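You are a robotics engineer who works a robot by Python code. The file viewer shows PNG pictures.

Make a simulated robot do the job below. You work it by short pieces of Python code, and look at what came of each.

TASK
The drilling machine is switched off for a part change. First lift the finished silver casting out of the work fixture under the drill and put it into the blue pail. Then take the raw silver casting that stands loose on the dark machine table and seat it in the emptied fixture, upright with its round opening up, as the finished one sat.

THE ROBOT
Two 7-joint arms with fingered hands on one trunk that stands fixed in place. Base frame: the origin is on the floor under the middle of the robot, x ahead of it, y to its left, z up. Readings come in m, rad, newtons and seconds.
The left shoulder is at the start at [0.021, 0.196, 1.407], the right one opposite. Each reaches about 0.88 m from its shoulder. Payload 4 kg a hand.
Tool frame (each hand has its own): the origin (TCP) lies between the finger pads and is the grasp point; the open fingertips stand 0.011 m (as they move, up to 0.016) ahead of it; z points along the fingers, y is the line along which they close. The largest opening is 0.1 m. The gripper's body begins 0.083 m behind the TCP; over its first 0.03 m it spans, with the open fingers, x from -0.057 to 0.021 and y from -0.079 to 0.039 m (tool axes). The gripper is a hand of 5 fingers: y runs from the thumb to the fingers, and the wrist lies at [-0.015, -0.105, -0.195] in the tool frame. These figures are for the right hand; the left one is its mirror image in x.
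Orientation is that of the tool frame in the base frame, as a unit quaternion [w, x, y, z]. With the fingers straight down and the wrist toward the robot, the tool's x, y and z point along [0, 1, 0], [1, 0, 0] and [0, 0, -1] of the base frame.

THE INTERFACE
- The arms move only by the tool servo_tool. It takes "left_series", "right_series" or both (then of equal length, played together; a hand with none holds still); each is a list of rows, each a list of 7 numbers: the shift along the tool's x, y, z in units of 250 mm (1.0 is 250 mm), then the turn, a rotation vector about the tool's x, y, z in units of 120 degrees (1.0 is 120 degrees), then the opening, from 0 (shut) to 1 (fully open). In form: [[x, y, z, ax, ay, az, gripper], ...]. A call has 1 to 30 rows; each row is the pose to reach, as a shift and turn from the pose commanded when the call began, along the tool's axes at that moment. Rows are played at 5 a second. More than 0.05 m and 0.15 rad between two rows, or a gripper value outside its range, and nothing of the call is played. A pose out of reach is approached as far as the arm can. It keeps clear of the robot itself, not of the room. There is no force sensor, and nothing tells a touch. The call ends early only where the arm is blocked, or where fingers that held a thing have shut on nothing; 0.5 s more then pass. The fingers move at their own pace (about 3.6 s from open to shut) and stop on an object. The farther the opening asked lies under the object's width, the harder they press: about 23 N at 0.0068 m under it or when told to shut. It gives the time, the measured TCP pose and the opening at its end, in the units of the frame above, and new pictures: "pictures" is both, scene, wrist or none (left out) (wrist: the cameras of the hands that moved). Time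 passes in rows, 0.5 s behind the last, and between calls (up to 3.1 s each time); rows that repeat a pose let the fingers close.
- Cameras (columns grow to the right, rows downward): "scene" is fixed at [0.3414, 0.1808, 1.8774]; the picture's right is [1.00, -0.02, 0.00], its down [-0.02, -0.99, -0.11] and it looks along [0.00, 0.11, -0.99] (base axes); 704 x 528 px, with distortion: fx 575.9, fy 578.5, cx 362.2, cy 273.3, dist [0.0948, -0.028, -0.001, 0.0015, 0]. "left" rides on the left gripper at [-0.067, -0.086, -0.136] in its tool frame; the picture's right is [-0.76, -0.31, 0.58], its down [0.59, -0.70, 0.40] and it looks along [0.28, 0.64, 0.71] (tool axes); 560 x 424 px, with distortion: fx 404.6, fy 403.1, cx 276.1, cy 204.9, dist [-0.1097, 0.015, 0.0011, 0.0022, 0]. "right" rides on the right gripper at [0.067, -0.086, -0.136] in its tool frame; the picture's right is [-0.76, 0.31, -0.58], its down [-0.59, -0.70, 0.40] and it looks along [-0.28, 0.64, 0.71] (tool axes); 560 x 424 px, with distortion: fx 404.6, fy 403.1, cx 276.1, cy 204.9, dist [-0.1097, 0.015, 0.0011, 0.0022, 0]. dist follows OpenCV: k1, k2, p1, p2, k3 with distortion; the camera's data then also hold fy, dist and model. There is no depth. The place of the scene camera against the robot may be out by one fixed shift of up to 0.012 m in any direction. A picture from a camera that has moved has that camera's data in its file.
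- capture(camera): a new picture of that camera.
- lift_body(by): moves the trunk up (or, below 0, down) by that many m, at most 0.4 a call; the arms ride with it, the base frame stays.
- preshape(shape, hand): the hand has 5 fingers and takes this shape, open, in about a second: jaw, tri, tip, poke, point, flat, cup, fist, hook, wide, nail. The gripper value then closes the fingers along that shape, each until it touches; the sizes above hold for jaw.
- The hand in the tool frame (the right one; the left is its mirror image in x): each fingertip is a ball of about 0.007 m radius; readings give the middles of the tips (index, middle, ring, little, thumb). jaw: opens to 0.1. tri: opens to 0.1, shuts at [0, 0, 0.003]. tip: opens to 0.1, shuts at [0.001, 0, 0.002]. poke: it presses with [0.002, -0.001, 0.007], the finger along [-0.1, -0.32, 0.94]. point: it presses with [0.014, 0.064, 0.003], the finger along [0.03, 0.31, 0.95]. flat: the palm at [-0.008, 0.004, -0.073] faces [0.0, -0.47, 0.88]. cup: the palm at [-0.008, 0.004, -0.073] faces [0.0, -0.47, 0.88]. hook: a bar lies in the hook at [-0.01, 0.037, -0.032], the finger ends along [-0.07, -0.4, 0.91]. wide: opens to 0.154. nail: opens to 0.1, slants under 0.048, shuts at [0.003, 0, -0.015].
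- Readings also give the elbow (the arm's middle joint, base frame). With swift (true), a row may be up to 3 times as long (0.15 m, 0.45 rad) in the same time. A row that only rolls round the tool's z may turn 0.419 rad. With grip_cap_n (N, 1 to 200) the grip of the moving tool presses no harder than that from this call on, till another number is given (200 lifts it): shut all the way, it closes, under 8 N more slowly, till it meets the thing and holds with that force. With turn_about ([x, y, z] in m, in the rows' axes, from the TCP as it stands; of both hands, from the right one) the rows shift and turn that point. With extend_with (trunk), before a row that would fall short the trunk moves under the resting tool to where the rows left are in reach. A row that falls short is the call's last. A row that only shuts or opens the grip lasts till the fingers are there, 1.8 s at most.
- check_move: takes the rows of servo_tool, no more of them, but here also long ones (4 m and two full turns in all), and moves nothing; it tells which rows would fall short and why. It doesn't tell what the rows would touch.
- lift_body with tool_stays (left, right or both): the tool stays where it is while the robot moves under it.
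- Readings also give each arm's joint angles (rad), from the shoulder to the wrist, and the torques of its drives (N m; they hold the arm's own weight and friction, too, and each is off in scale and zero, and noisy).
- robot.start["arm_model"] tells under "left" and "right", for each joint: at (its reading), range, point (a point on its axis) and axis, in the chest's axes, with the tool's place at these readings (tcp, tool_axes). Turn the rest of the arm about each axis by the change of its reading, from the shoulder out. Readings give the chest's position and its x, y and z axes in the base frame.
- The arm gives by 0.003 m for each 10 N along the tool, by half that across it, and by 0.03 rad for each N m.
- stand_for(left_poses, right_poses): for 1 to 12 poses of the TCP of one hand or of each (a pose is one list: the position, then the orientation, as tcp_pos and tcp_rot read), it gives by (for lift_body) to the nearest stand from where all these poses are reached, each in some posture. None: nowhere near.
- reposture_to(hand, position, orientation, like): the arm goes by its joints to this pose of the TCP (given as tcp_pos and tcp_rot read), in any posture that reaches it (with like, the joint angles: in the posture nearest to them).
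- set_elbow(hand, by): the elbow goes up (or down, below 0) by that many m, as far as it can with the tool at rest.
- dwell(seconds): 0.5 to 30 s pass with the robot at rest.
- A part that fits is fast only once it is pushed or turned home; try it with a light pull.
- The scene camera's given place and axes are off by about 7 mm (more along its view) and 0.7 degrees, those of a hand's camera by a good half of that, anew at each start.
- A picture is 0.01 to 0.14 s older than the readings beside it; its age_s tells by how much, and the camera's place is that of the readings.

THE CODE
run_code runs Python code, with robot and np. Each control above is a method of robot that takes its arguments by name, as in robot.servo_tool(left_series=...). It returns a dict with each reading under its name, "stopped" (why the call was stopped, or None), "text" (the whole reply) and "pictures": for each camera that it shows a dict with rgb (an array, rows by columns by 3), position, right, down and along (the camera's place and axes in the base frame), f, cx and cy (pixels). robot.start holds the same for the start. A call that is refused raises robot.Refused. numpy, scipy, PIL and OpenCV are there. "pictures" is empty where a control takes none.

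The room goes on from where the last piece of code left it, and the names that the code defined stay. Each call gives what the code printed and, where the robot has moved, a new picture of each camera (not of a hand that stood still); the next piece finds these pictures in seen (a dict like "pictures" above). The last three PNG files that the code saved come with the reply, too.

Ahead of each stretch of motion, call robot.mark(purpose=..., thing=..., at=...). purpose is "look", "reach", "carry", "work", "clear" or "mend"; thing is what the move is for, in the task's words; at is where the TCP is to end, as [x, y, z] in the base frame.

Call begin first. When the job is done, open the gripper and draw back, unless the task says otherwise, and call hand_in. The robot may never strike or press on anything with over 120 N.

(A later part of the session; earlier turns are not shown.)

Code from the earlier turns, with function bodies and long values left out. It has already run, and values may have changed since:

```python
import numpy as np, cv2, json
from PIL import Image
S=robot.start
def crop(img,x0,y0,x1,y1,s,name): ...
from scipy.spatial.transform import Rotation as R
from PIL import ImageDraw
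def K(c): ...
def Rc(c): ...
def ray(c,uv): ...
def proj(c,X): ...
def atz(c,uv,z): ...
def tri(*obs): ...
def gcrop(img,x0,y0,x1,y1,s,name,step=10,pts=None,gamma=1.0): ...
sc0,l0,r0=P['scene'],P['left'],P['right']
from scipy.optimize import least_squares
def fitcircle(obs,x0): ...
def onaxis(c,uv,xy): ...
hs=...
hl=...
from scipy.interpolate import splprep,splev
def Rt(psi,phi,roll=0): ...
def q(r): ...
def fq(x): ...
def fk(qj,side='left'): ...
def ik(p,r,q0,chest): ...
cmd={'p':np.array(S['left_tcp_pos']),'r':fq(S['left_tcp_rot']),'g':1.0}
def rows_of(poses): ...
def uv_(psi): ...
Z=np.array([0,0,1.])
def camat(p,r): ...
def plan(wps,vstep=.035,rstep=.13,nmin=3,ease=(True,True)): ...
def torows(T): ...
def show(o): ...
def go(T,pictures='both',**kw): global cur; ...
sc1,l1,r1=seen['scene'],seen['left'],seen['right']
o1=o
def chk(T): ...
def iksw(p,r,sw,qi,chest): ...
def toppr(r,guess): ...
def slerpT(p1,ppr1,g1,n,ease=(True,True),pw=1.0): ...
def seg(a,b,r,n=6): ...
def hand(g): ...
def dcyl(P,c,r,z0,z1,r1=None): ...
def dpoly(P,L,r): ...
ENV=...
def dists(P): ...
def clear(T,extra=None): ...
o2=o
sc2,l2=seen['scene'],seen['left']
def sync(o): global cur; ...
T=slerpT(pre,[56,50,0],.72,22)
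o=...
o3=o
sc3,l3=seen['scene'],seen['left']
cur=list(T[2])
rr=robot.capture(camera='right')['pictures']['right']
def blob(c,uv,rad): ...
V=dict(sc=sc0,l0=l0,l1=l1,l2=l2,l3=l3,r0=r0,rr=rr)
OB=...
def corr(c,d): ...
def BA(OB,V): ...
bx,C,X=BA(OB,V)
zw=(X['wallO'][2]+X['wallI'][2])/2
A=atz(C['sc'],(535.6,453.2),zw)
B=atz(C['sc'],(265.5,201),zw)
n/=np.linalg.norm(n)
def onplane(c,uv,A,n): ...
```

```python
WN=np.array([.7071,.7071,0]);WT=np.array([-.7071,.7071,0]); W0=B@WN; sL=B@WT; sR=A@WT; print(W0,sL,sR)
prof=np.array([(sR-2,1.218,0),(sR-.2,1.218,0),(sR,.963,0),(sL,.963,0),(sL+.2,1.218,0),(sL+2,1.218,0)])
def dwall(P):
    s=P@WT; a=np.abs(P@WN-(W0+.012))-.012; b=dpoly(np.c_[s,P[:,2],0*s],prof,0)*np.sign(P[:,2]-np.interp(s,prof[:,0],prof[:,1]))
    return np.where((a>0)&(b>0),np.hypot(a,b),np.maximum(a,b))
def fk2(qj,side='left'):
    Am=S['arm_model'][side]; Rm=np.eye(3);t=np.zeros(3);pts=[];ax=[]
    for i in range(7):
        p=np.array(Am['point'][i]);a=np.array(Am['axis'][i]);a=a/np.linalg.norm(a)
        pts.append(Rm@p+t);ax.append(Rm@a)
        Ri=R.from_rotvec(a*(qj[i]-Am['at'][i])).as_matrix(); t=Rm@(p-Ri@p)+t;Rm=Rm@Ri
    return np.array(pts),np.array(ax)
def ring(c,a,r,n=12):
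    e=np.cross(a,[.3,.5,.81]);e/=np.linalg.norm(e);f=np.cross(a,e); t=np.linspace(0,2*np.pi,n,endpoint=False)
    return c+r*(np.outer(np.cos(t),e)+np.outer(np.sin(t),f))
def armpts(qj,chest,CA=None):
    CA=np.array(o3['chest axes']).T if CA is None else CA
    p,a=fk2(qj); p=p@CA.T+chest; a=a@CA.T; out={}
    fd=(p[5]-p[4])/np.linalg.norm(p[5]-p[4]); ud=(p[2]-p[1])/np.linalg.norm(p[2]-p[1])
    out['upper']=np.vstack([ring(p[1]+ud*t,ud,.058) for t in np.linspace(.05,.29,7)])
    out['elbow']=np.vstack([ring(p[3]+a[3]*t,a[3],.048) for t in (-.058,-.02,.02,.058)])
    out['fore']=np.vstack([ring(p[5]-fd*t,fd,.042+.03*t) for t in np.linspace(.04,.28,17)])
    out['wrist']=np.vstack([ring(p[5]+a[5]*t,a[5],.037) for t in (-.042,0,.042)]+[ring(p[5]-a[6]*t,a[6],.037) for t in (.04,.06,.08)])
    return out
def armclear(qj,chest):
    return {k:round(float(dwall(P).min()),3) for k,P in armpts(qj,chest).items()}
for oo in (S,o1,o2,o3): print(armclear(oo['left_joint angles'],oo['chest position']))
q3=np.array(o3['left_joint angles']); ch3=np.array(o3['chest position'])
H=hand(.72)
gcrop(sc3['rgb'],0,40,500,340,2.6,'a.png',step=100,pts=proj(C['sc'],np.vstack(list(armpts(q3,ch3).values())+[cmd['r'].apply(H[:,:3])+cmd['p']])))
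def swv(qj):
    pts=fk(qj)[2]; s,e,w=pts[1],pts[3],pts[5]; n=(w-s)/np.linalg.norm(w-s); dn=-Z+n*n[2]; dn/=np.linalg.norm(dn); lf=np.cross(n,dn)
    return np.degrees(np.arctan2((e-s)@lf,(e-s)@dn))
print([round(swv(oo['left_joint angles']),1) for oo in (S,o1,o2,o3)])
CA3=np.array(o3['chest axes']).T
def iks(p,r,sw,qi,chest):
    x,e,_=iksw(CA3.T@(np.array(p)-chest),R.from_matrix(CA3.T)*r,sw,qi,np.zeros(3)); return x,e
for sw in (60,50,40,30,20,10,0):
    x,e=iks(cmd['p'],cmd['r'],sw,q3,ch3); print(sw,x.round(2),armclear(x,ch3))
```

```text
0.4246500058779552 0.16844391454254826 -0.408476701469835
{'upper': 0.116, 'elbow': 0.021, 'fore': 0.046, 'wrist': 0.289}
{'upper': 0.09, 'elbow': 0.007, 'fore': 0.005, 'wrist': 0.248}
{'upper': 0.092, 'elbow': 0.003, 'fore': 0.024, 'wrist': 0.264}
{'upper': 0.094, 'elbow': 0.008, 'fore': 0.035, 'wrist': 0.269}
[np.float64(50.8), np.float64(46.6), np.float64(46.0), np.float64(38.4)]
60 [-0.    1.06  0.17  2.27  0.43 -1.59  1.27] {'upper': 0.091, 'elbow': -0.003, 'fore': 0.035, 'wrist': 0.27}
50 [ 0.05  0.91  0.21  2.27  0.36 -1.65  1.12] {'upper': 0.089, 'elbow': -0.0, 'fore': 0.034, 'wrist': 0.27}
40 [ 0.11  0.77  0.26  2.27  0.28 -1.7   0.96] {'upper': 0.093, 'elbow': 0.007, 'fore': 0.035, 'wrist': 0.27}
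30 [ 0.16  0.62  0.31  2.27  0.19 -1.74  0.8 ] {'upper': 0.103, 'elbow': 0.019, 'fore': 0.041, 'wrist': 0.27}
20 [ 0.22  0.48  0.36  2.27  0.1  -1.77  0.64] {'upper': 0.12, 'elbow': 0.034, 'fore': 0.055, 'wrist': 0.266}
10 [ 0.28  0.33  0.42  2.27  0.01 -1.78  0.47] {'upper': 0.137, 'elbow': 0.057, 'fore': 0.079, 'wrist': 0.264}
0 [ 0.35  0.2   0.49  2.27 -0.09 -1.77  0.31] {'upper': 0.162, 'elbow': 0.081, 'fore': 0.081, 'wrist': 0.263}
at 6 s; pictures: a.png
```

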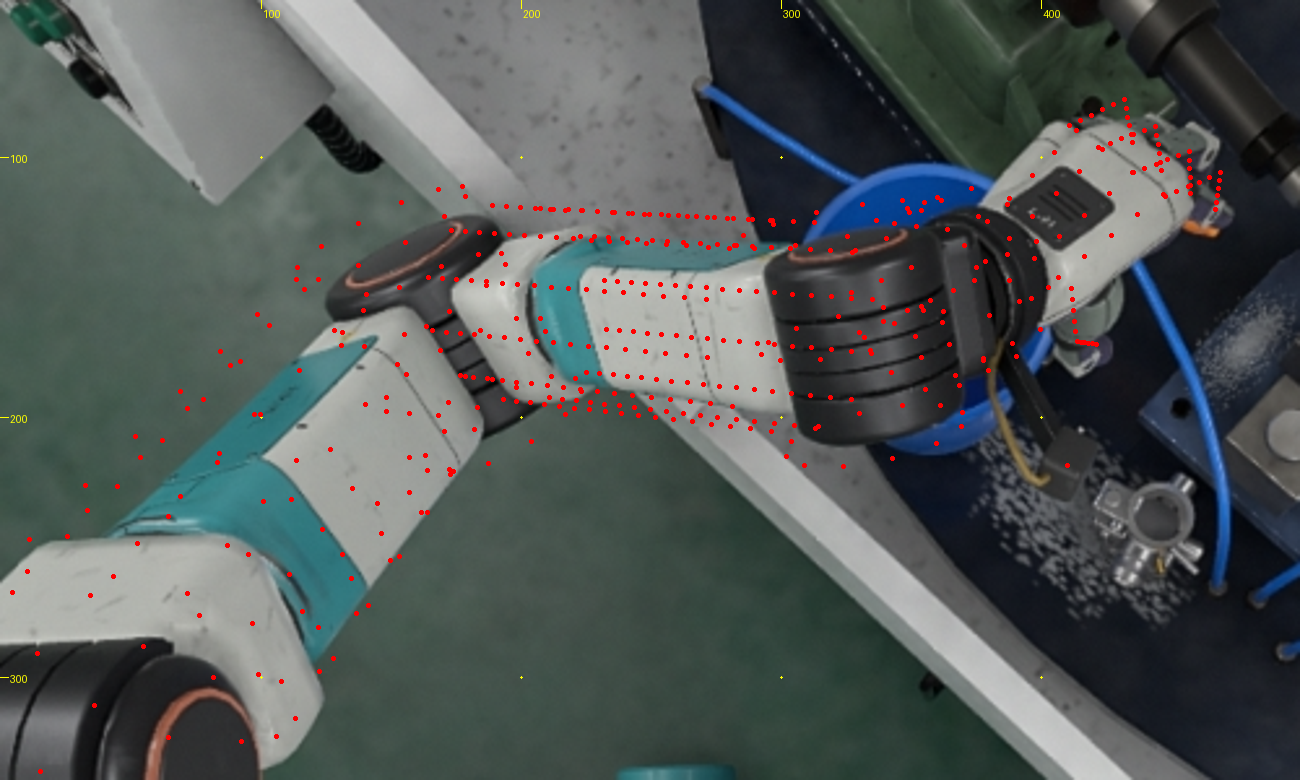

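```python
ENV['ax']=np.array([.6125,.449]); ENV['dz']=.002
print('pail rim',fitcircle([(C['sc'],[(303.5,152),(407.7,152),(358,101.5),(355,203),(320,115.5),(393,117)]),(C['l0'],[(445,327),(358.5,415),(552,418),(385,351),(510,353)]),(C['l1'],[(424,314),(332,378),(545,415)])],[.33,.47,.97,.08]))
for z in (.82,.83): print('pail bottom',atz(C['sc'],(324.5,180),z),atz(C['sc'],(389.5,180),z),atz(C['sc'],(357,148),z),atz(C['sc'],(357,214),z))
G=np.array([.6129,.4494,1.050]); uf,vf=uv_(45); pre=G-.075*uf+.05*Z
for sw in (30,20,10,0):
    x,e=iks(cmd['p'],cmd['r'],sw,q3,ch3); print(sw,CA3@fk(x)[2][3]+ch3)
T=slerpT(pre,[56,50,0],.72,20)
for t in list(T[::3])+[T[-1],list(G)+[62,50,0]]:
    print(np.round(t[:6],3),[(sw,min(armclear(iks(t[:3],Rt(*t[3:6]),sw,q3,ch3)[0],ch3).values())) for sw in (-20,0,10,20,30,40)])
```

```text
pail rim (array([0.3311, 0.4877, 0.9835, 0.0835]), np.float64(0.0017961437947868475))
pail bottom [0.2681 0.4925 0.82  ] [0.3911 0.4875 0.82  ] [0.3317 0.552  0.82  ] [0.3274 0.4249 0.82  ]
pail bottom [0.2688 0.4896 0.83  ] [0.3907 0.4847 0.83  ] [0.3319 0.5485 0.83  ] [0.3276 0.4226 0.83  ]
30 [0.0924 0.4031 1.081 ]
20 [0.1128 0.363  1.0599]
10 [0.1355 0.3207 1.0468]
0 [0.1599 0.2776 1.0422]
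[  0.449   0.435   1.15  -42.746  78.396 -14.011] [(-20, 0.102), (0, 0.08), (10, 0.059), (20, 0.034), (30, 0.018), (40, 0.006)]
[  0.466   0.429   1.142 -29.186  73.316 -15.745] [(-20, 0.111), (0, 0.08), (10, 0.074), (20, 0.044), (30, 0.021), (40, 0.005)]
[  0.485   0.423   1.134 -14.254  67.564 -16.179] [(-20, 0.121), (0, 0.081), (10, 0.072), (20, 0.052), (30, 0.029), (40, 0.015)]
[  0.503   0.416   1.126   1.354  61.907 -14.94 ] [(-20, 0.124), (0, 0.082), (10, 0.071), (20, 0.068), (30, 0.051), (40, 0.049)]
[  0.522   0.41    1.117  18.002  56.783 -11.864] [(-20, 0.122), (0, 0.083), (10, 0.073), (20, 0.075), (30, 0.079), (40, 0.083)]
[ 0.54   0.403  1.109 35.948 52.676 -6.903] [(-20, 0.121), (0, 0.086), (10, 0.082), (20, 0.088), (30, 0.09), (40, 0.098)]
[ 0.558  0.397  1.101 53.719 50.202 -0.834] [(-20, 0.125), (0, 0.101), (10, 0.101), (20, 0.107), (30, 0.11), (40, 0.119)]
[ 0.56   0.396  1.1   56.    50.     0.   ] [(-20, 0.127), (0, 0.103), (10, 0.104), (20, 0.11), (30, 0.113), (40, 0.122)]
[ 0.613  0.449  1.05  62.    50.     0.   ] [(-20, 0.155), (0, 0.149), (10, 0.151), (20, 0.155), (30, 0.162), (40, 0.171)]
at 6 s; pictures: none, as the robot has not moved
```

```python
ENV['pail']=[.3308,.488,.9835,.084,.824,.064]
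robot.mark(purpose='mend',thing='left elbow clear of the machine tray wall',at=[float(x) for x in cmd['p']])
o=robot.set_elbow(hand='left',by=-0.054); show(o); print(swv(o['left_joint angles']),armclear(o['left_joint angles'],o['chest position']))
if o['stopped']: sync(o)
T=slerpT(pre,[56,50,0],.72,18); c=chk(T); cl=clear(T); print(c,cl)
if not o['stopped'] and swv(o['left_joint angles'])<21 and c.startswith('every') and min([v[0] for v in cl.values()]+[1])>.025:
    robot.mark(purpose='reach',thing='finished silver casting',at=[float(x) for x in G])
    o=go(T); print(swv(o['left_joint angles']),armclear(o['left_joint angles'],o['chest position']))
```

```text
t 7.2 stopped None pos [0.4471, 0.4359, 1.1507] err mm [ 0.3 -0.2 -0.5] rot err deg [-0.09  0.05 -0.12] w 0.0727
 q [0.237, 0.433, 0.384, 2.279, 0.077, -1.775, 0.588] tau [14.47, 4.95, 3.18, 5.07, -0.2, 1.17, 0.01] elbow [0.1207, 0.3511, 1.0556] chest [0.0041, 0.0006, 1.3462]
 tips [[-0.0062, 0.043, 0.0023], [0.0107, 0.0432, 0.0037], [0.0275, 0.0449, 0.0009], [0.0422, 0.0436, -0.0154], [0.0006, -0.0439, 0.003]]
16.948169101323806 {'upper': 0.124, 'elbow': 0.039, 'fore': 0.06, 'wrist': 0.264}
every row is in reach {}
t 11.1 stopped None pos [0.5598, 0.3942, 1.1011] err mm [-0.1 -2.2  1.1] rot err deg [ 0.14  0.25 -0.2 ] w 0.0726
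 q [0.759, -0.033, 0.124, 1.33, -1.143, -1.972, 2.182] tau [25.13, -0.6, -0.36, 7.08, -0.56, 0.43, -0.07] elbow [0.2815, 0.1893, 1.1159] chest [0.0039, 0.0006, 1.3465]
 tips [[-0.0062, 0.043, 0.0023], [0.0107, 0.0432, 0.0037], [0.0275, 0.0449, 0.0009], [0.0422, 0.0436, -0.0154], [0.0006, -0.0439, 0.003]]
-6.358481484998921 {'upper': 0.189, 'elbow': 0.113, 'fore': 0.106, 'wrist': 0.234}
at 11 s; pictures: scene, left
```

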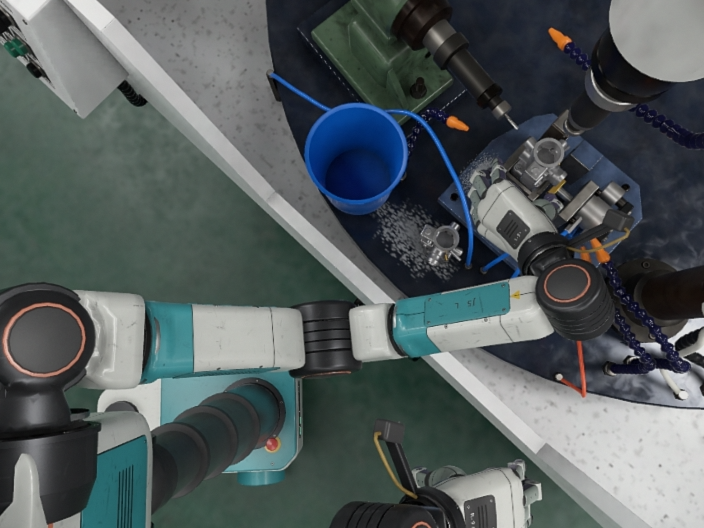

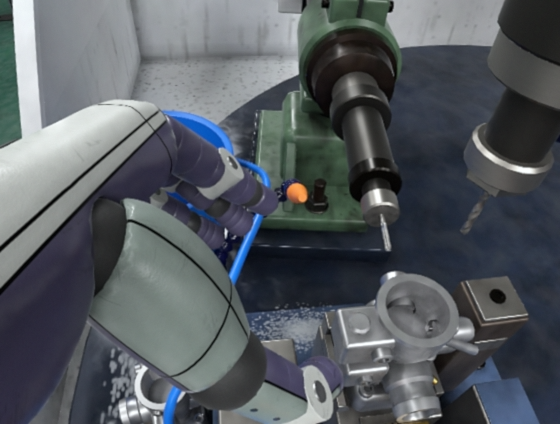

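```python
o4=o; sc4,l4=seen['scene'],seen['left']
gcrop(l4['rgb'],310,255,540,424,5.5,'a.png',gamma=.85)
gcrop(l4['rgb'],340,120,560,280,5,'b.png',gamma=.7)
gcrop(sc4['rgb'],420,110,704,380,4,'c.png',step=20,gamma=.7)
print(blob(l4,(498,296),11))
```

```text
(np.float64(497.19), np.float64(295.93))
at 11 s; pictures: a.png, b.png, c.png
```

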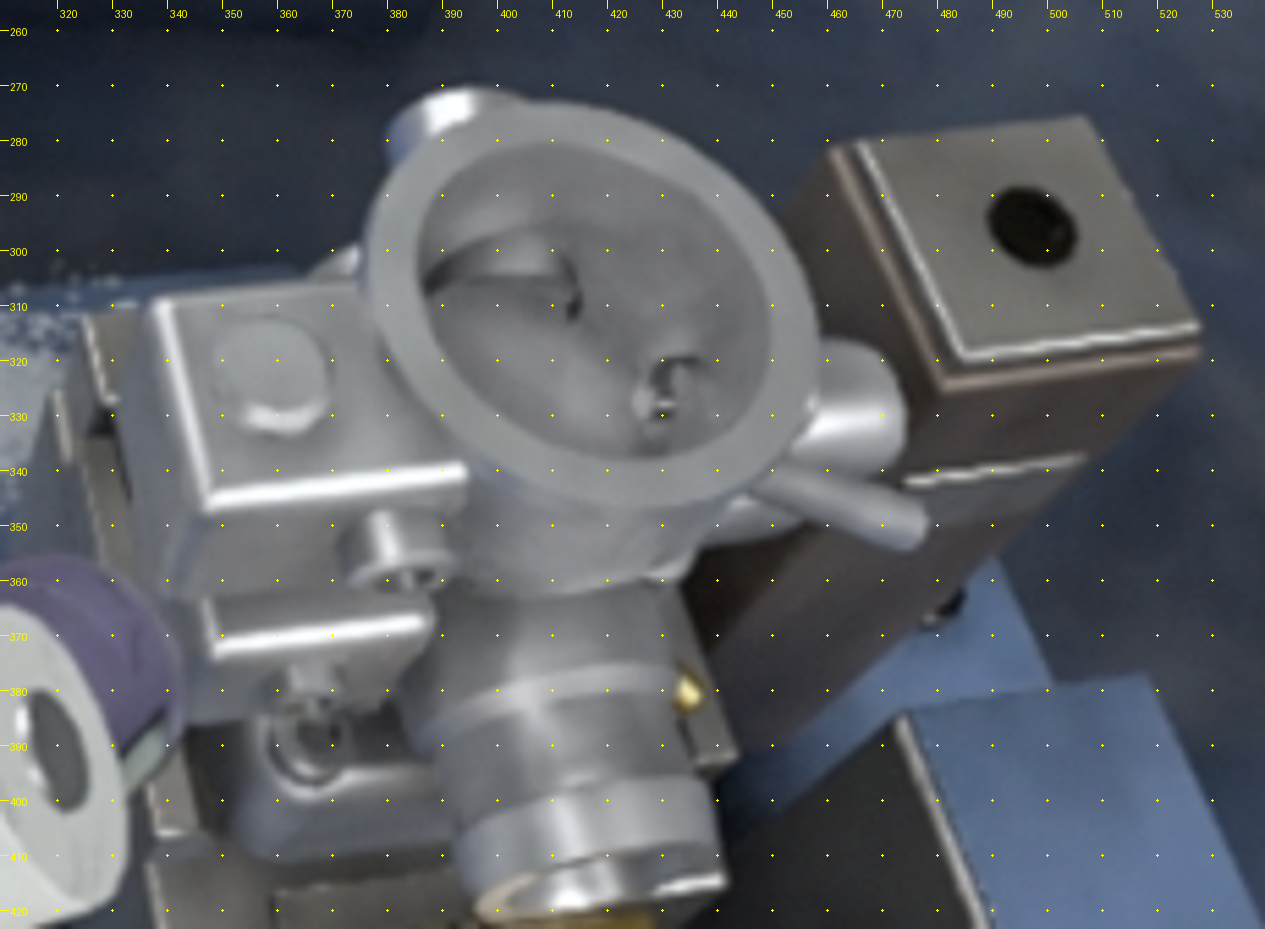

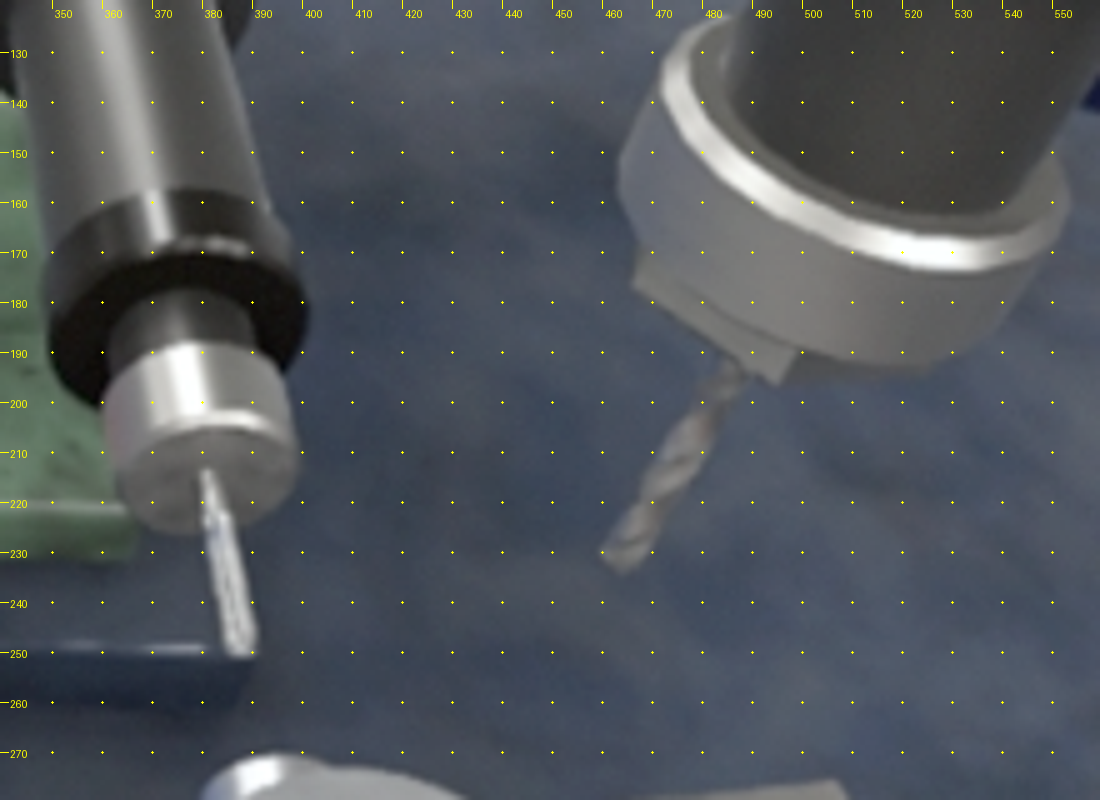

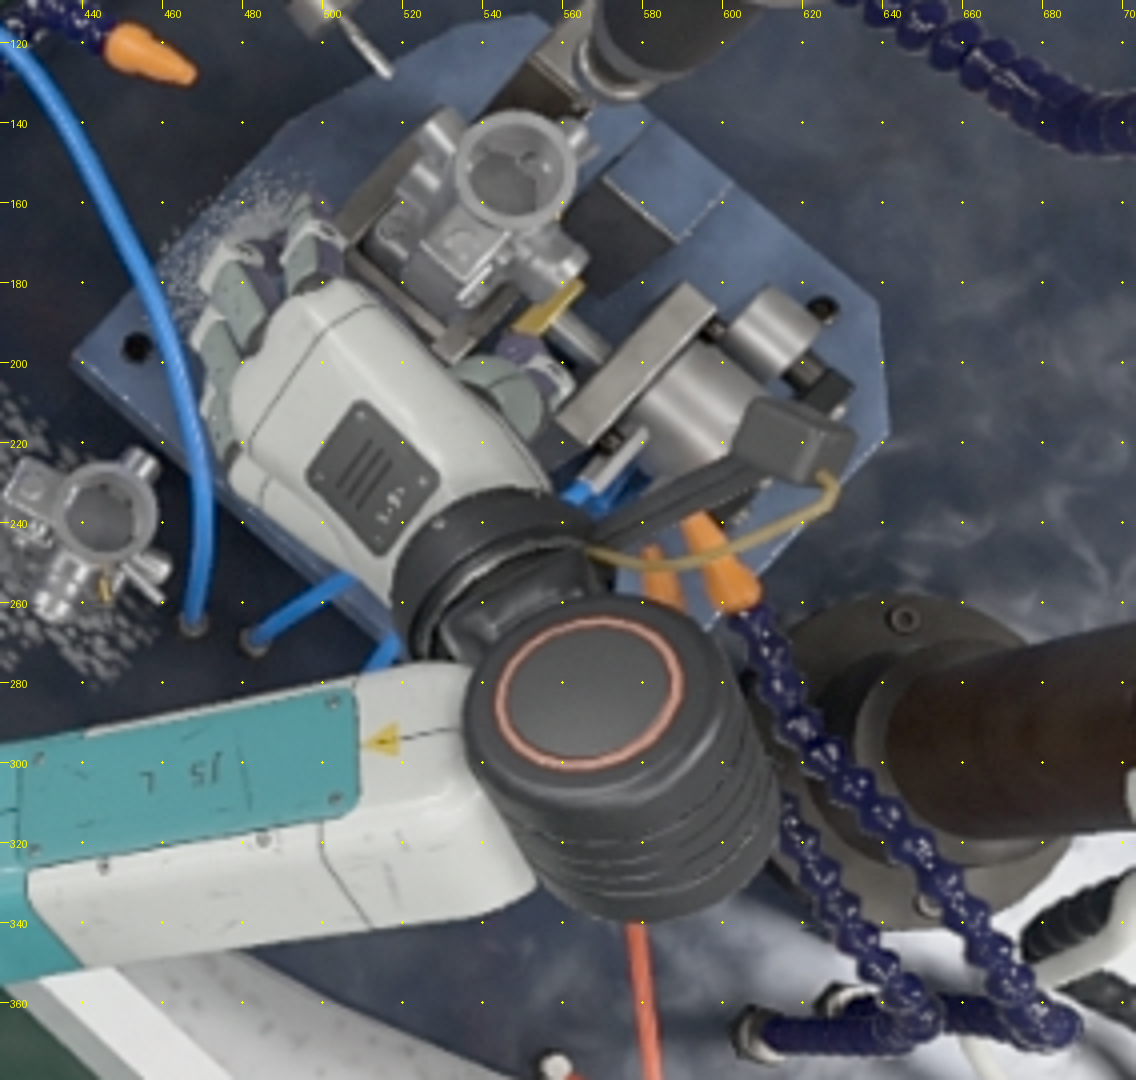

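```python
V['l4']=l4
OB['rim']['l4']=(416.9,308.3); OB['posthole']['l4']=(497.19,295.93); OB['tip']['l4']=(463.3,232); OB['sdtip']['l4']=(387.7,249); OB['boss']['l4']=(358.8,320.6)
OB['post1']=dict(l0=(268.3,173.5),l1=(234.8,147),l2=(351.6,139.2),l3=(376.7,146),l4=(507,275.6))
OB['post2']=dict(l0=(275.3,154.2),l1=(242.6,126.6),l2=(373.8,122.8),l3=(402.8,130.7),l4=(528.3,314))
OB['blue1']=dict(sc=(587.5,169.5),l2=(453,128.4),l3=(486.5,147.3))
OB['blue2']=dict(l0=(305.3,130),l2=(433.6,115.8),l3=(469,131.3),l4=(518,377))
OB['blk1']=dict(sc=(525,170),l0=(349.3,157),l1=(318.2,124),l2=(432.8,177),l4=(338.8,309.5))
OB['blk2']=dict(sc=(535.6,179.5),l0=(354.3,141),l1=(323.8,105.6),l2=(455.6,161.2),l4=(347.6,346))
OB['fx2']['l4']=(319.3,326); OB['fx1'].pop('l3')
bx,C,X=BA(OB,V)
```

```text
scene [ 0.0016 -0.0007 -0.0076  0.0082 -0.0122  0.016 ] left [ 0.0011  0.0017  0.0007 -0.0026 -0.0033 -0.0019] [0.0011 0.002  0.0022 0.0029 0.0026 0.0036] right [ 0.0023  0.0018  0.0002 -0.0011  0.0042 -0.0013]
rim [0.6125 0.4498 1.0576] [0.0011 0.0012 0.0033] {'sc': 0.3, 'l0': 0.4, 'l1': 0.3, 'l2': 0.4, 'l3': 0.2, 'l4': 0.2}
posthole [0.6488 0.5007 1.0414] [0.0014 0.0014 0.0034] {'l0': 0.1, 'l1': 0.2, 'l2': 0.2, 'l3': 0.2, 'l4': 0.4}
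tip [0.6128 0.4497 1.122 ] [0.0011 0.0012 0.0031] {'l0': 0.2, 'l1': 0.1, 'l2': 0.5, 'l3': 0.6, 'l4': 0.2}
holeN [0.4953 0.4265 0.9139] [0.001  0.0011 0.0043] {'sc': 0.3, 'l0': 0.1, 'l1': 0.1, 'l2': 0.4, 'l3': 0.3}
holeR [0.6628 0.2587 0.914 ] [0.0022 0.0015 0.0042] {'sc': 0.4, 'l0': 0.2, 'l1': 0.2, 'r0': 0.2, 'rr': 0.1}
red [0.6819 0.2154 0.8273] [0.0026 0.0017 0.005 ] {'sc': 0.5, 'l0': 0.4, 'l1': 0.3, 'r0': 0.5, 'rr': 0.6}
red2 [0.6732 0.1147 0.8331] [0.0035 0.0022 0.0066] {'sc': 0.0, 'r0': 0.5, 'rr': 0.5}
white [0.8792 0.079  0.8321] [0.0055 0.0027 0.0068] {'sc': 0.0, 'r0': 0.3, 'rr': 0.2}
wallO [0.588  0.0095 0.9628] [0.0031 0.0027 0.006 ] {'sc': 0.2, 'r0': 0.4, 'rr': 0.2}
wallI [0.6049 0.026  0.9615] [0.0031 0.0025 0.0056] {'sc': 0.3, 'r0': 0.1, 'rr': 0.1}
kb1 [0.5513 0.4299 0.9717] [0.0012 0.0011 0.0039] {'sc': 0.5, 'l0': 0.1, 'l1': 0.3, 'l2': 0.5, 'l3': 0.1}
kb2 [0.5931 0.3894 0.9711] [0.0014 0.0011 0.0039] {'sc': 0.5, 'l0': 0.3, 'l1': 0.2, 'l2': 0.3, 'l3': 0.4}
kb3 [0.5135 0.3925 0.9709] [0.0015 0.0012 0.005 ] {'sc': 0.1, 'l2': 0.4, 'l3': 0.5}
cl1 [0.6953 0.4222 0.995 ] [0.0019 0.0013 0.0037] {'sc': 1.0, 'l0': 0.1, 'l1': 0.3, 'l2': 0.6, 'l3': 1.1}
cl2 [0.6415 0.3707 0.9954] [0.0017 0.0011 0.0037] {'sc': 0.1, 'l0': 0.5, 'l1': 0.3, 'l2': 0.3}
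fx1 [0.6122 0.4003 0.9677] [0.0015 0.0011 0.0039] {'sc': 0.1, 'l0': 0.2, 'l1': 0.2, 'l2': 0.2}
fx2 [0.5604 0.4533 0.9665] [0.0009 0.0012 0.0037] {'sc': 0.3, 'l0': 0.5, 'l1': 0.7, 'l2': 0.3, 'l3': 0.2, 'l4': 0.1}
boss [0.5916 0.4238 1.0577] [0.001  0.0011 0.0033] {'sc': 0.4, 'l0': 0.2, 'l1': 0.7, 'l2': 0.2, 'l3': 1.0, 'l4': 0.2}
sdtip [0.5771 0.4964 1.0327] [0.0009 0.0013 0.0034] {'sc': 0.6, 'l0': 0.4, 'l1': 0.1, 'l2': 0.1, 'l3': 0.1, 'l4': 0.1}
rawrim [0.4789 0.3562 0.9096] [0.0017 0.0012 0.0055] {'sc': 0.6, 'l0': 0.3}
rawboss [0.448  0.3694 0.9101] [0.0013 0.0011 0.0051] {'sc': 0.2, 'l0': 0.1}
post1 [0.6493 0.5202 1.0407] [0.0013 0.0015 0.0034] {'l0': 0.1, 'l1': 0.3, 'l2': 0.1, 'l3': 1.1, 'l4': 0.2}
post2 [0.6689 0.501  1.0407] [0.0015 0.0015 0.0034] {'l0': 0.1, 'l1': 0.1, 'l2': 0.1, 'l3': 0.2, 'l4': 0.2}
blue1 [0.6876 0.4363 1.0025] [0.002  0.0014 0.0038] {'sc': 0.4, 'l2': 0.3, 'l3': 0.3}
blue2 [0.683  0.4545 1.0272] [0.0018 0.0014 0.0036] {'l0': 0.3, 'l2': 6.9, 'l3': 9.3, 'l4': 22.5}
blk1 [0.5791 0.4257 1.0526] [0.0009 0.0011 0.0034] {'sc': 0.4, 'l0': 0.9, 'l1': 0.9, 'l2': 0.3, 'l4': 0.1}
blk2 [0.5937 0.4112 1.0521] [0.0011 0.0011 0.0034] {'sc': 0.3, 'l0': 0.1, 'l1': 0.1, 'l2': 0.1, 'l4': 0.0}
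at 11 s; pictures: none, as the robot has not moved
```

```python
OB.pop('blue2')
def sph_outline(c,P,r,n=24):
    d=P-c['position']; d/=np.linalg.norm(d); return proj(c,ring(P,d,r,n))
def tipsW(o): return fq(o['left_tcp_rot']).apply(np.array(o['left_fingertips']))+o['left_tcp_pos']
tw=tipsW(o4); pts=np.vstack([sph_outline(C['l4'],p,.007) for p in tw[[0,1,2,4]]]); print(proj(C['l4'],tw),proj(l4,tw))
gcrop(l4['rgb'],180,160,300,270,8,'a.png',pts=pts,gamma=.7)
gcrop(l4['rgb'],270,330,370,424,8,'b.png',pts=pts,gamma=.7)
print('rim out',fitcircle([(C['l4'],[(375.3,300),(458.5,320),(408,272.7),(426,346.6),(385,281),(443,288.5),(390,331.5)]),(C['l2'],[(381.5,151),(434.8,139),(417,125.3),(400,164.3)]),(C['l1'],[(265.2,125),(302,111),(291,98.2),(276,137)])],[.61,.45,1.05,.02]))
print('rim in',fitcircle([(C['l4'],[(385,301),(449.5,318),(409,280.3),(425,338)]),(C['l2'],[(387.6,149.5),(428.5,140),(415,129.3),(402,159.3)])],[.61,.45,1.05,.02]))
print('fixture yaw',np.degrees(np.arctan2(*(X['fx2']-X['fx1'])[[1,0]]))-90,np.degrees(np.arctan2(*(X['holeN']-X['holeR'])[[1,0]]))-90,'block',np.degrees(np.arctan2(*(X['blk1']-X['blk2'])[[1,0]]))-90,'boss',np.degrees(np.arctan2(*(X['rim']-X['boss'])[[1,0]])),'raw',np.degrees(np.arctan2(*(X['rawrim']-X['rawboss'])[[1,0]])))
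O=X['rim']; F=np.array([uf,vf,Z])
def loc(P): return ((np.array(P)-O)@F.T*1000).round(1)
for k in ('boss','blk1','blk2','fx1','fx2','sdtip','post1','post2','kb1','kb2','cl1','cl2','tip'): print(k,loc(X[k]))
def T2(**kw):
    P,e=tri(*[(C[k],v) for k,v in kw.items()]); return loc(P),e
print('left rail front outer top',T2(l0=(361.3,210),l1=(334.5,185.2),l2=(417.8,244.6),l4=(325.3,312)))
print('left rail front inner top',T2(l0=(363.7,200.5),l1=(337.2,174.2),l2=(429.3,236.4),l4=(328.8,328)))
print('left rail back outer top',T2(l0=(314.7,204.3),l1=(285.2,182.2),l2=(379.8,204)))
print('front lip L top',T2(l1=(339.5,176),l2=(434.2,241.6)),'R top',T2(l1=(355,138.3),l2=(480.6,208.4),l4=(339,406.5)))
print('screw L',T2(l1=(324.7,162.5),l2=(424.7,215.5),sc=(518.5,165)))
print('brass',T2(l1=(343.6,112.4),l2=(487.6,173),sc=(552.3,195.3)),T2(l1=(341.7,120.3),l2=(480,179.4),sc=(547.6,191.3)))
print('post near',T2(l1=(254,147.7),l2=(365.6,152.8),l4=(466,280.3)),T2(l1=(261,125.6),l2=(389.5,134.5),l4=(484.5,319.5)))
def onv(c,uv,vv): return loc(onplane(c,uv,O+vf*vv/1000,vf))
def onu(c,uv,uu): return loc(onplane(c,uv,O+uf*uu/1000,uf))
print('big boss top at barrel',onv(C['l4'],(415,362.5),-21.5),'small boss top at barrel',onv(C['l2'],(392,172),21.5),onv(C['l1'],(288,144.2),21.5))
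```

```text
[[263.5898 201.2065]
 [239.9993 221.7916]
 [211.8637 236.0474]
 [168.9626 243.2635]
 [318.723  380.146 ]] [[264.2584 205.358 ]
 [240.6593 225.859 ]
 [212.5158 240.083 ]
 [169.6912 247.476 ]
 [320.2598 384.88  ]]
rim out (array([0.6123, 0.4499, 1.0581, 0.0222]), np.float64(0.0008919863682243512))
rim in (array([0.6125, 0.4497, 1.0585, 0.0171]), np.float64(0.0002510484312486655))
fixture yaw 44.34324829766584 44.943418785807836 block 45.24694013005373 boss 51.152846046643745 raw -23.03989325030699
boss [-33.2  -3.6   0.1]
blk1 [-40.7   6.6  -5. ]
blk2 [-40.6 -14.1  -5.4]
fx1 [-35.2 -34.8 -89.9]
fx2 [-34.4  39.4 -91. ]
sdtip [  7.9  58.  -24.9]
post1 [ 75.8  23.7 -16.9]
post2 [ 76.   -3.7 -16.9]
kb1 [-57.4  29.2 -85.9]
kb2 [-56.5 -28.9 -86.5]
cl1 [ 39.  -78.  -62.6]
cl2 [-35.5 -76.4 -62.2]
tip [ 0.1 -0.3 64.4]
left rail front outer top (array([-33. ,  39.5, -71. ]), [0.0004, 0.0004, 0.0004, 0.0007])
left rail front inner top (array([-32.8,  27.2, -70.8]), [0.0003, 0.0002, 0.0003, 0.0004])
left rail back outer top (array([ 33.5,  39.1, -70.8]), [0.0008, 0.0008, 0.0001])
front lip L top (array([-31.3,  24.9, -80.6]), [0.0017, 0.0017]) R top (array([-34.5, -23.2, -79.7]), [0.001, 0.0012, 0.0003])
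screw L (array([-19.6,  19.3, -60.2]), [0.0008, 0.0005, 0.0013])
brass (array([-16.2, -50.3, -69.1]), [0.0005, 0.0006, 0.0001]) (array([-15.8, -41.1, -70.6]), [0.0007, 0.0008, 0.0002])
post near (array([ 46.9,  24. , -18.3]), [0.0007, 0.0001, 0.0006]) (array([ 46.6,  -3.5, -17. ]), [0.0003, 0.0003, 0.0001])
big boss top at barrel [ -2.2 -21.5 -20.3] small boss top at barrel [  2.3  21.5 -16.2] [ -2.6  21.5 -16.6]
at 11 s; pictures: a.png, b.png
```

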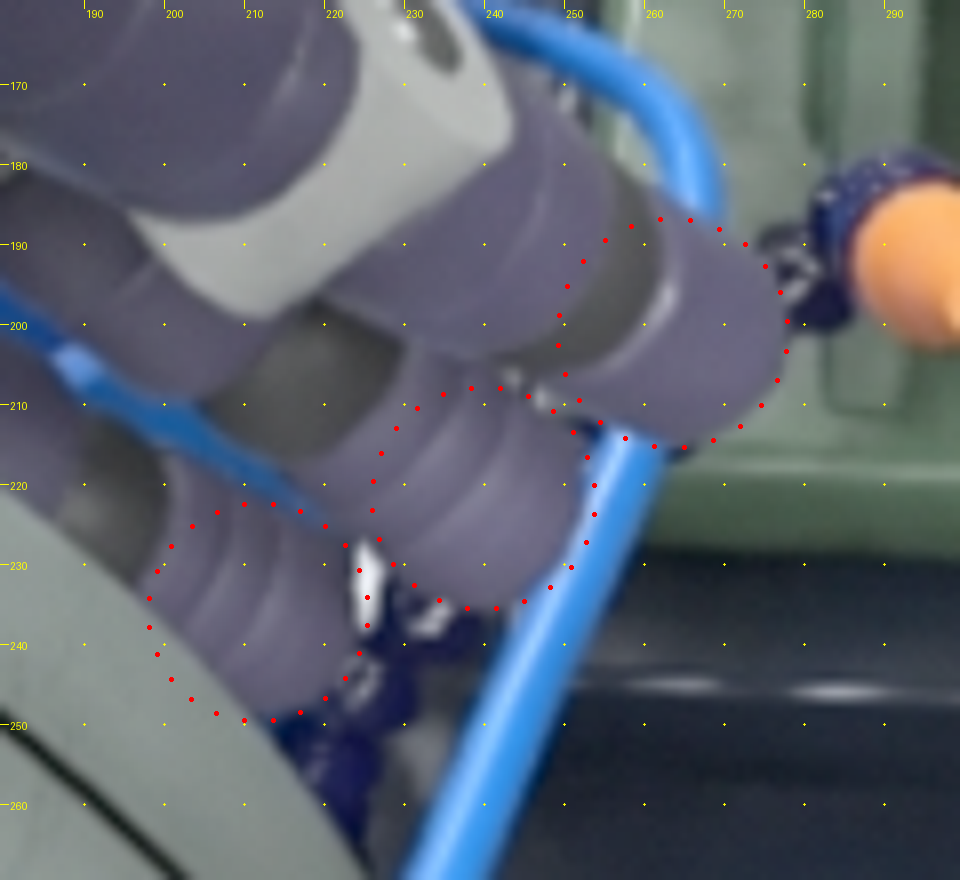

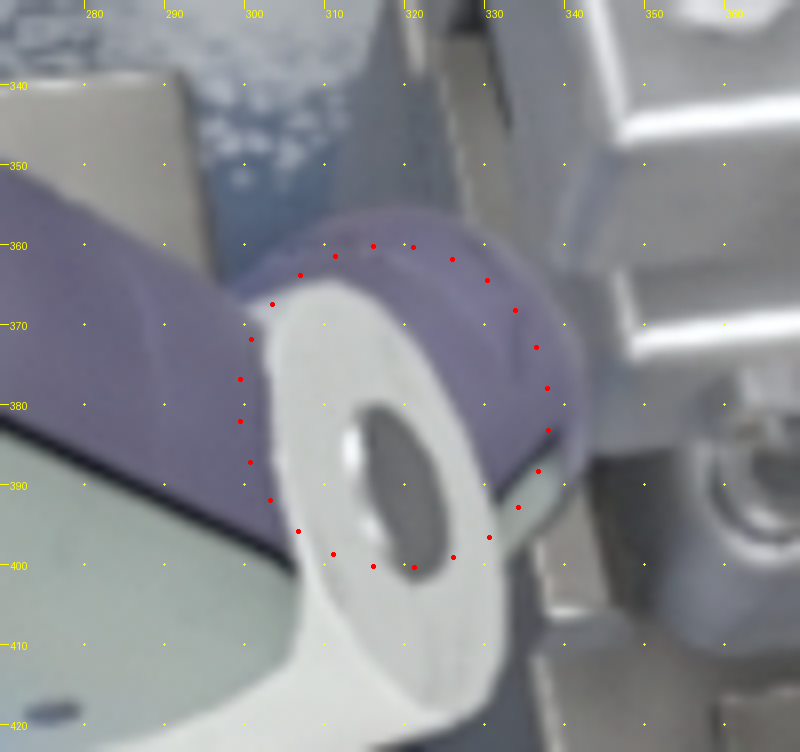

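```python
O=np.array([.6124,.4498,1.058])
def circ(c,a,r,n=40): 
    P=ring(np.array(c,float),np.array(a,float),r,n); return np.vstack([P,P[:1]])
def rect(u0,u1,v0,v1,z): return np.array([(u0,v0,z),(u1,v0,z),(u1,v1,z),(u0,v1,z),(u0,v0,z)],float)
def castmodel():
    return [circ((0,0,0),(0,0,1),22),circ((0,0,0),(0,0,1),17.1),rect(-41.3,-18,-14.8,7.2,-5),circ((-33.2,-3.6,0),(0,0,1),5.5),
     circ((3,35,-24.5),(0,1,0),8),circ((3,21.5,-24.5),(0,1,0),8),circ((-5,30,-45),(0,1,0),10),
     circ((-3,-21.5,-34),(0,1,0),13.5),circ((-3,-46,-34),(0,1,0),12.5),rect(-26,26,-21,25,-65),rect(-26,26,-21,25,-90.5)]
def fixmodel(): return [rect(-33,33,27,39.4,-71),rect(-34.5,34.5,-35,39.4,-90.7),rect(-34.5,-30,-23,27,-80.5),rect(30,34.5,-23,27,-80.5),rect(47,76,-3.6,24,-17)]
def overlay(c,box,s,name,groups,gamma=.8):
    x0,y0,x1,y1=box; gcrop(c['rgb'],x0,y0,x1,y1,s,name,gamma=gamma); im=Image.open(name); d=ImageDraw.Draw(im)
    for lines,col in groups:
        for L in lines:
            p=(proj(c,L)-[x0,y0]+.5)*s; d.line([tuple(x) for x in p],fill=col,width=1)
    im.save(name)
def place(lines,o=None,Rm=None):
    o=O if o is None else o; Rm=F.T if Rm is None else Rm
    return [L/1000@Rm.T+o for L in lines]
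g=[(place(castmodel()),(255,0,0)),(place(fixmodel()),(0,255,0))]
overlay(C['l4'],(310,255,500,424),6,'a.png',g); overlay(C['l3'],(380,125,530,295),6,'b.png',g); overlay(C['l1'],(250,85,375,205),8,'c.png',g)
```

```text
at 11 s; pictures: a.png, b.png, c.png
```

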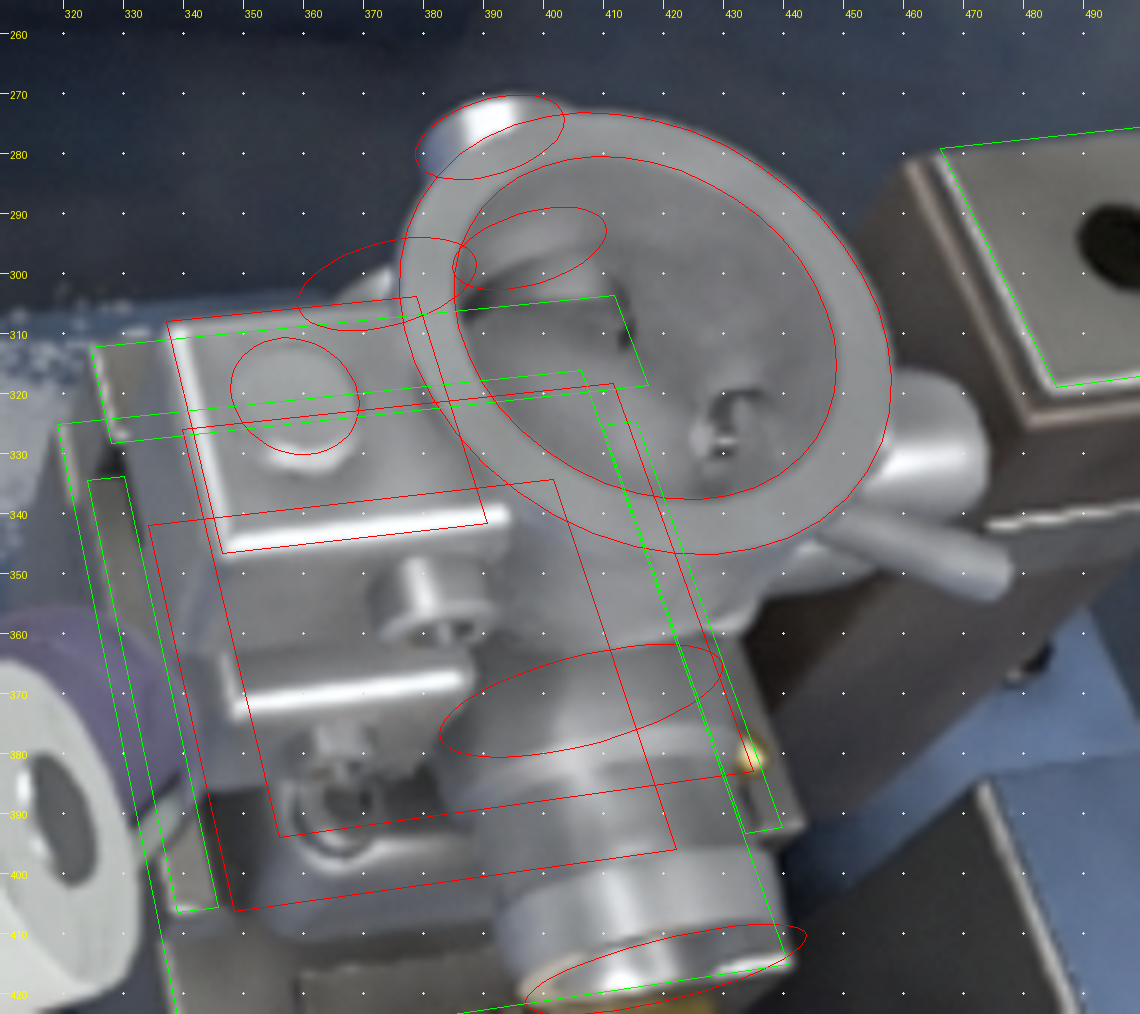

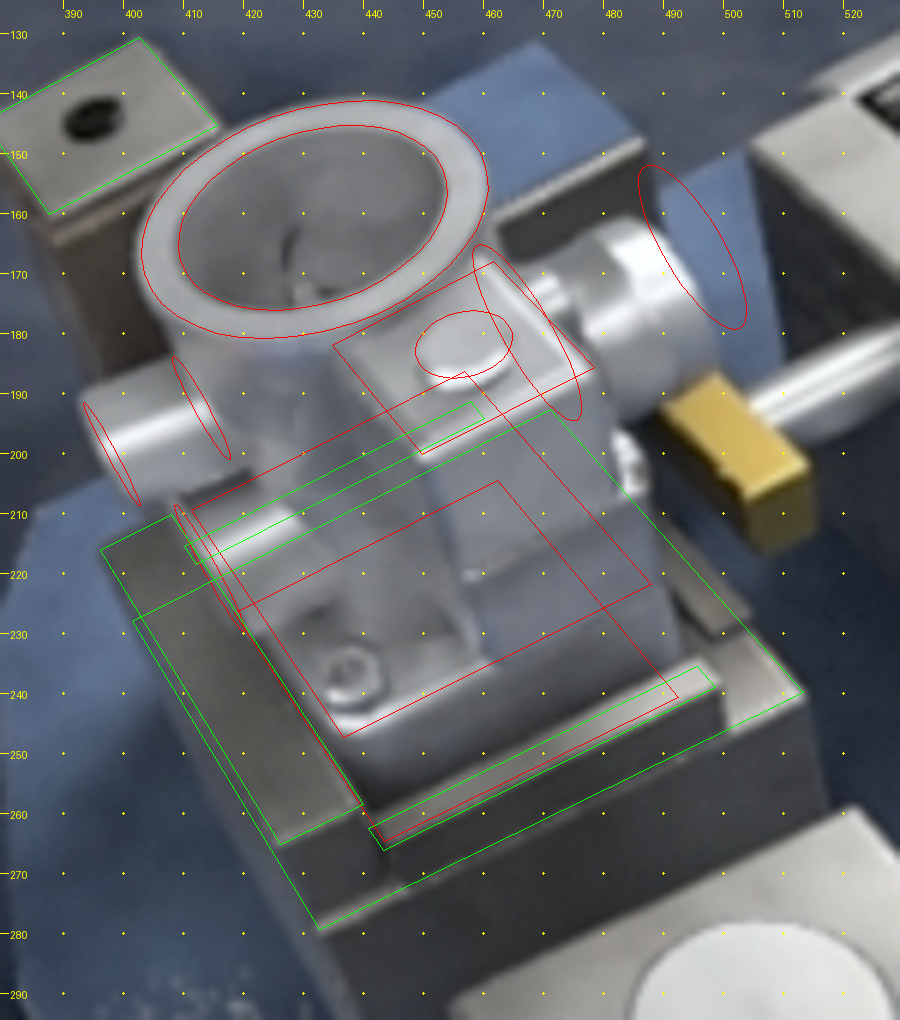

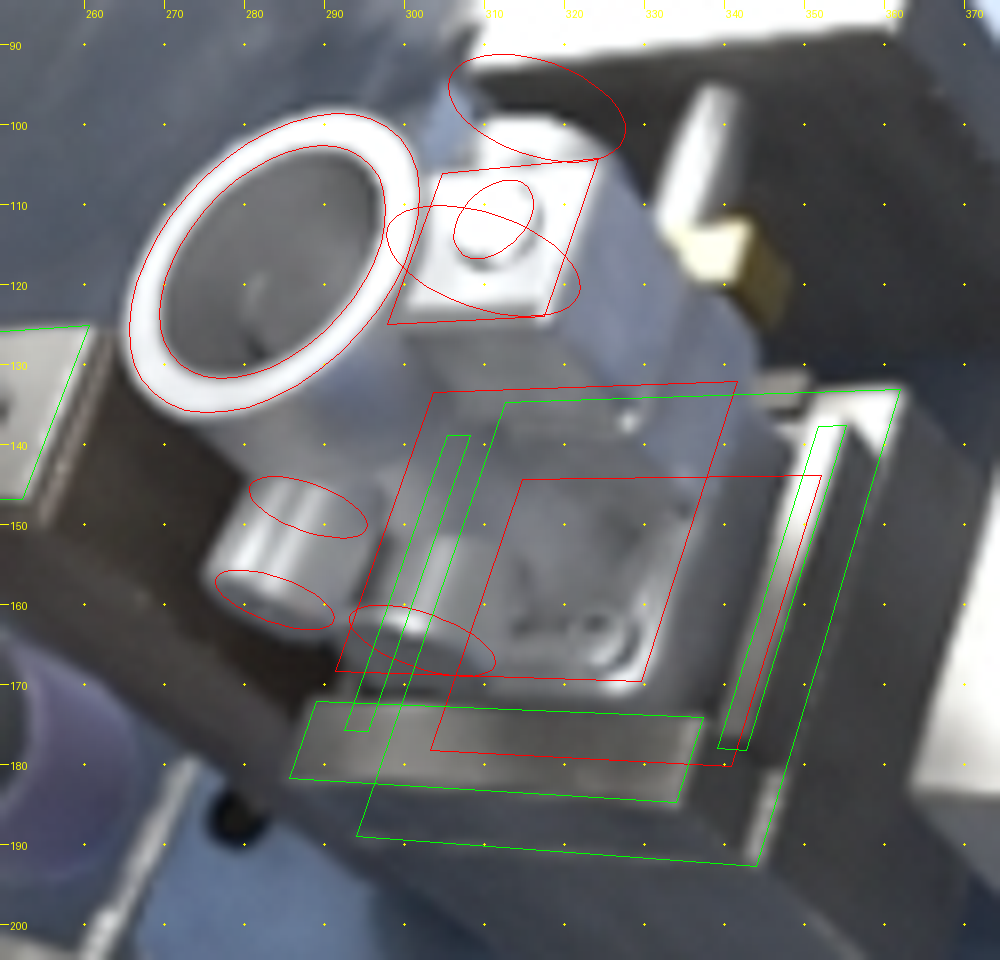

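```python
def bluemask(c):
    a=c['rgb'].astype(int); return (a[...,2]>130)&(a[...,2]-a[...,0]>70)
from scipy import ndimage as ndi
def centre(c,pts,n=200):
    dt=ndi.gaussian_filter(ndi.distance_transform_edt(bluemask(c)),1.); tck,_=splprep(np.array(pts,float).T,s=1,k=min(3,len(pts)-1)); t=np.linspace(0,1,n)
    p=np.array(splev(t,tck)).T; d=np.array(splev(t,tck,der=1)).T; nn=np.c_[-d[:,1],d[:,0]]/np.linalg.norm(d,axis=1)[:,None]; os_=np.linspace(-3,3,25); out=[]
    for a,b in zip(p,nn):
        c_=a+os_[:,None]*b; out.append(c_[ndi.map_coordinates(dt,c_[:,::-1].T,order=1).argmax()])
    return ndi.gaussian_filter1d(np.array(out),3,axis=0,mode='nearest')
HC=dict(l0=centre(l0,hl[:-1]),l1=centre(l1,[(492,186),(480,173),(462,167),(440,175),(415,196),(390,222),(360,255),(335,292),(321,325),(318,352),(321,375)]),
 l2=centre(l2,[(338,349),(380,336),(420,328),(470,322),(520,322),(559,325)]),l3=centre(l3,[(335,358),(380,354),(420,353),(470,356),(520,365),(559,376)]))
hose=[]
for a in centre(sc0,hs,60)[::4]:
    zs=np.arange(.80,1.1,.001); Pz=np.array([atz(C['sc'],tuple(a),z) for z in zs]); e=0
    for k,L in HC.items():
        p=proj(C[k],Pz); d=np.linalg.norm(p[:,None]-L[None],axis=2).min(1); e=e+np.minimum(d,6)**2
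    i=e.argmin(); hose.append(Pz[i]); print(a.round(),Pz[i],round(e[i],1))
gcrop(l4['rgb'],80,330,220,424,8,'a.png',gamma=.8,pts=np.vstack([proj(C['l4'],hose),proj(C['l4'],ring(X['rawrim'],Z,.022,30))]))
Rraw=R.from_euler('z',-29,degrees=True).as_matrix()
overlay(C['l1'],(435,160,550,280),8,'b.png',[(place(castmodel(),X['rawrim'],Rraw),(255,0,0))])
```

```text
[469. 259.] [0.5237 0.324  0.868 ] 72.6
[470. 250.] [0.5163 0.3329 0.921 ] 72.7
[470. 237.] [0.511  0.3476 0.959 ] 13.9
[469. 224.] [0.5084 0.367  0.969 ] 0.9
[466. 211.] [0.5044 0.3869 0.974 ] 1.2
[463. 199.] [0.499  0.4061 0.98  ] 0.5
[458. 186.] [0.4929 0.4254 0.983 ] 1.4
[453. 174.] [0.4858 0.4452 0.983 ] 0.3
[448. 162.] [0.478  0.4656 0.981 ] 0.6
[442. 151.] [0.4693 0.4854 0.981 ] 0.9
[435. 139.] [0.4599 0.5055 0.979 ] 46.5
[428. 129.] [0.4488 0.523  0.98  ] 72.1
[419. 120.] [0.4354 0.5381 0.98  ] 72.5
[408. 114.] [0.4185 0.5492 0.979 ] 73.3
[397. 112.] [0.3987 0.5468 0.995 ] 75.3
at 11 s; pictures: a.png, b.png
```

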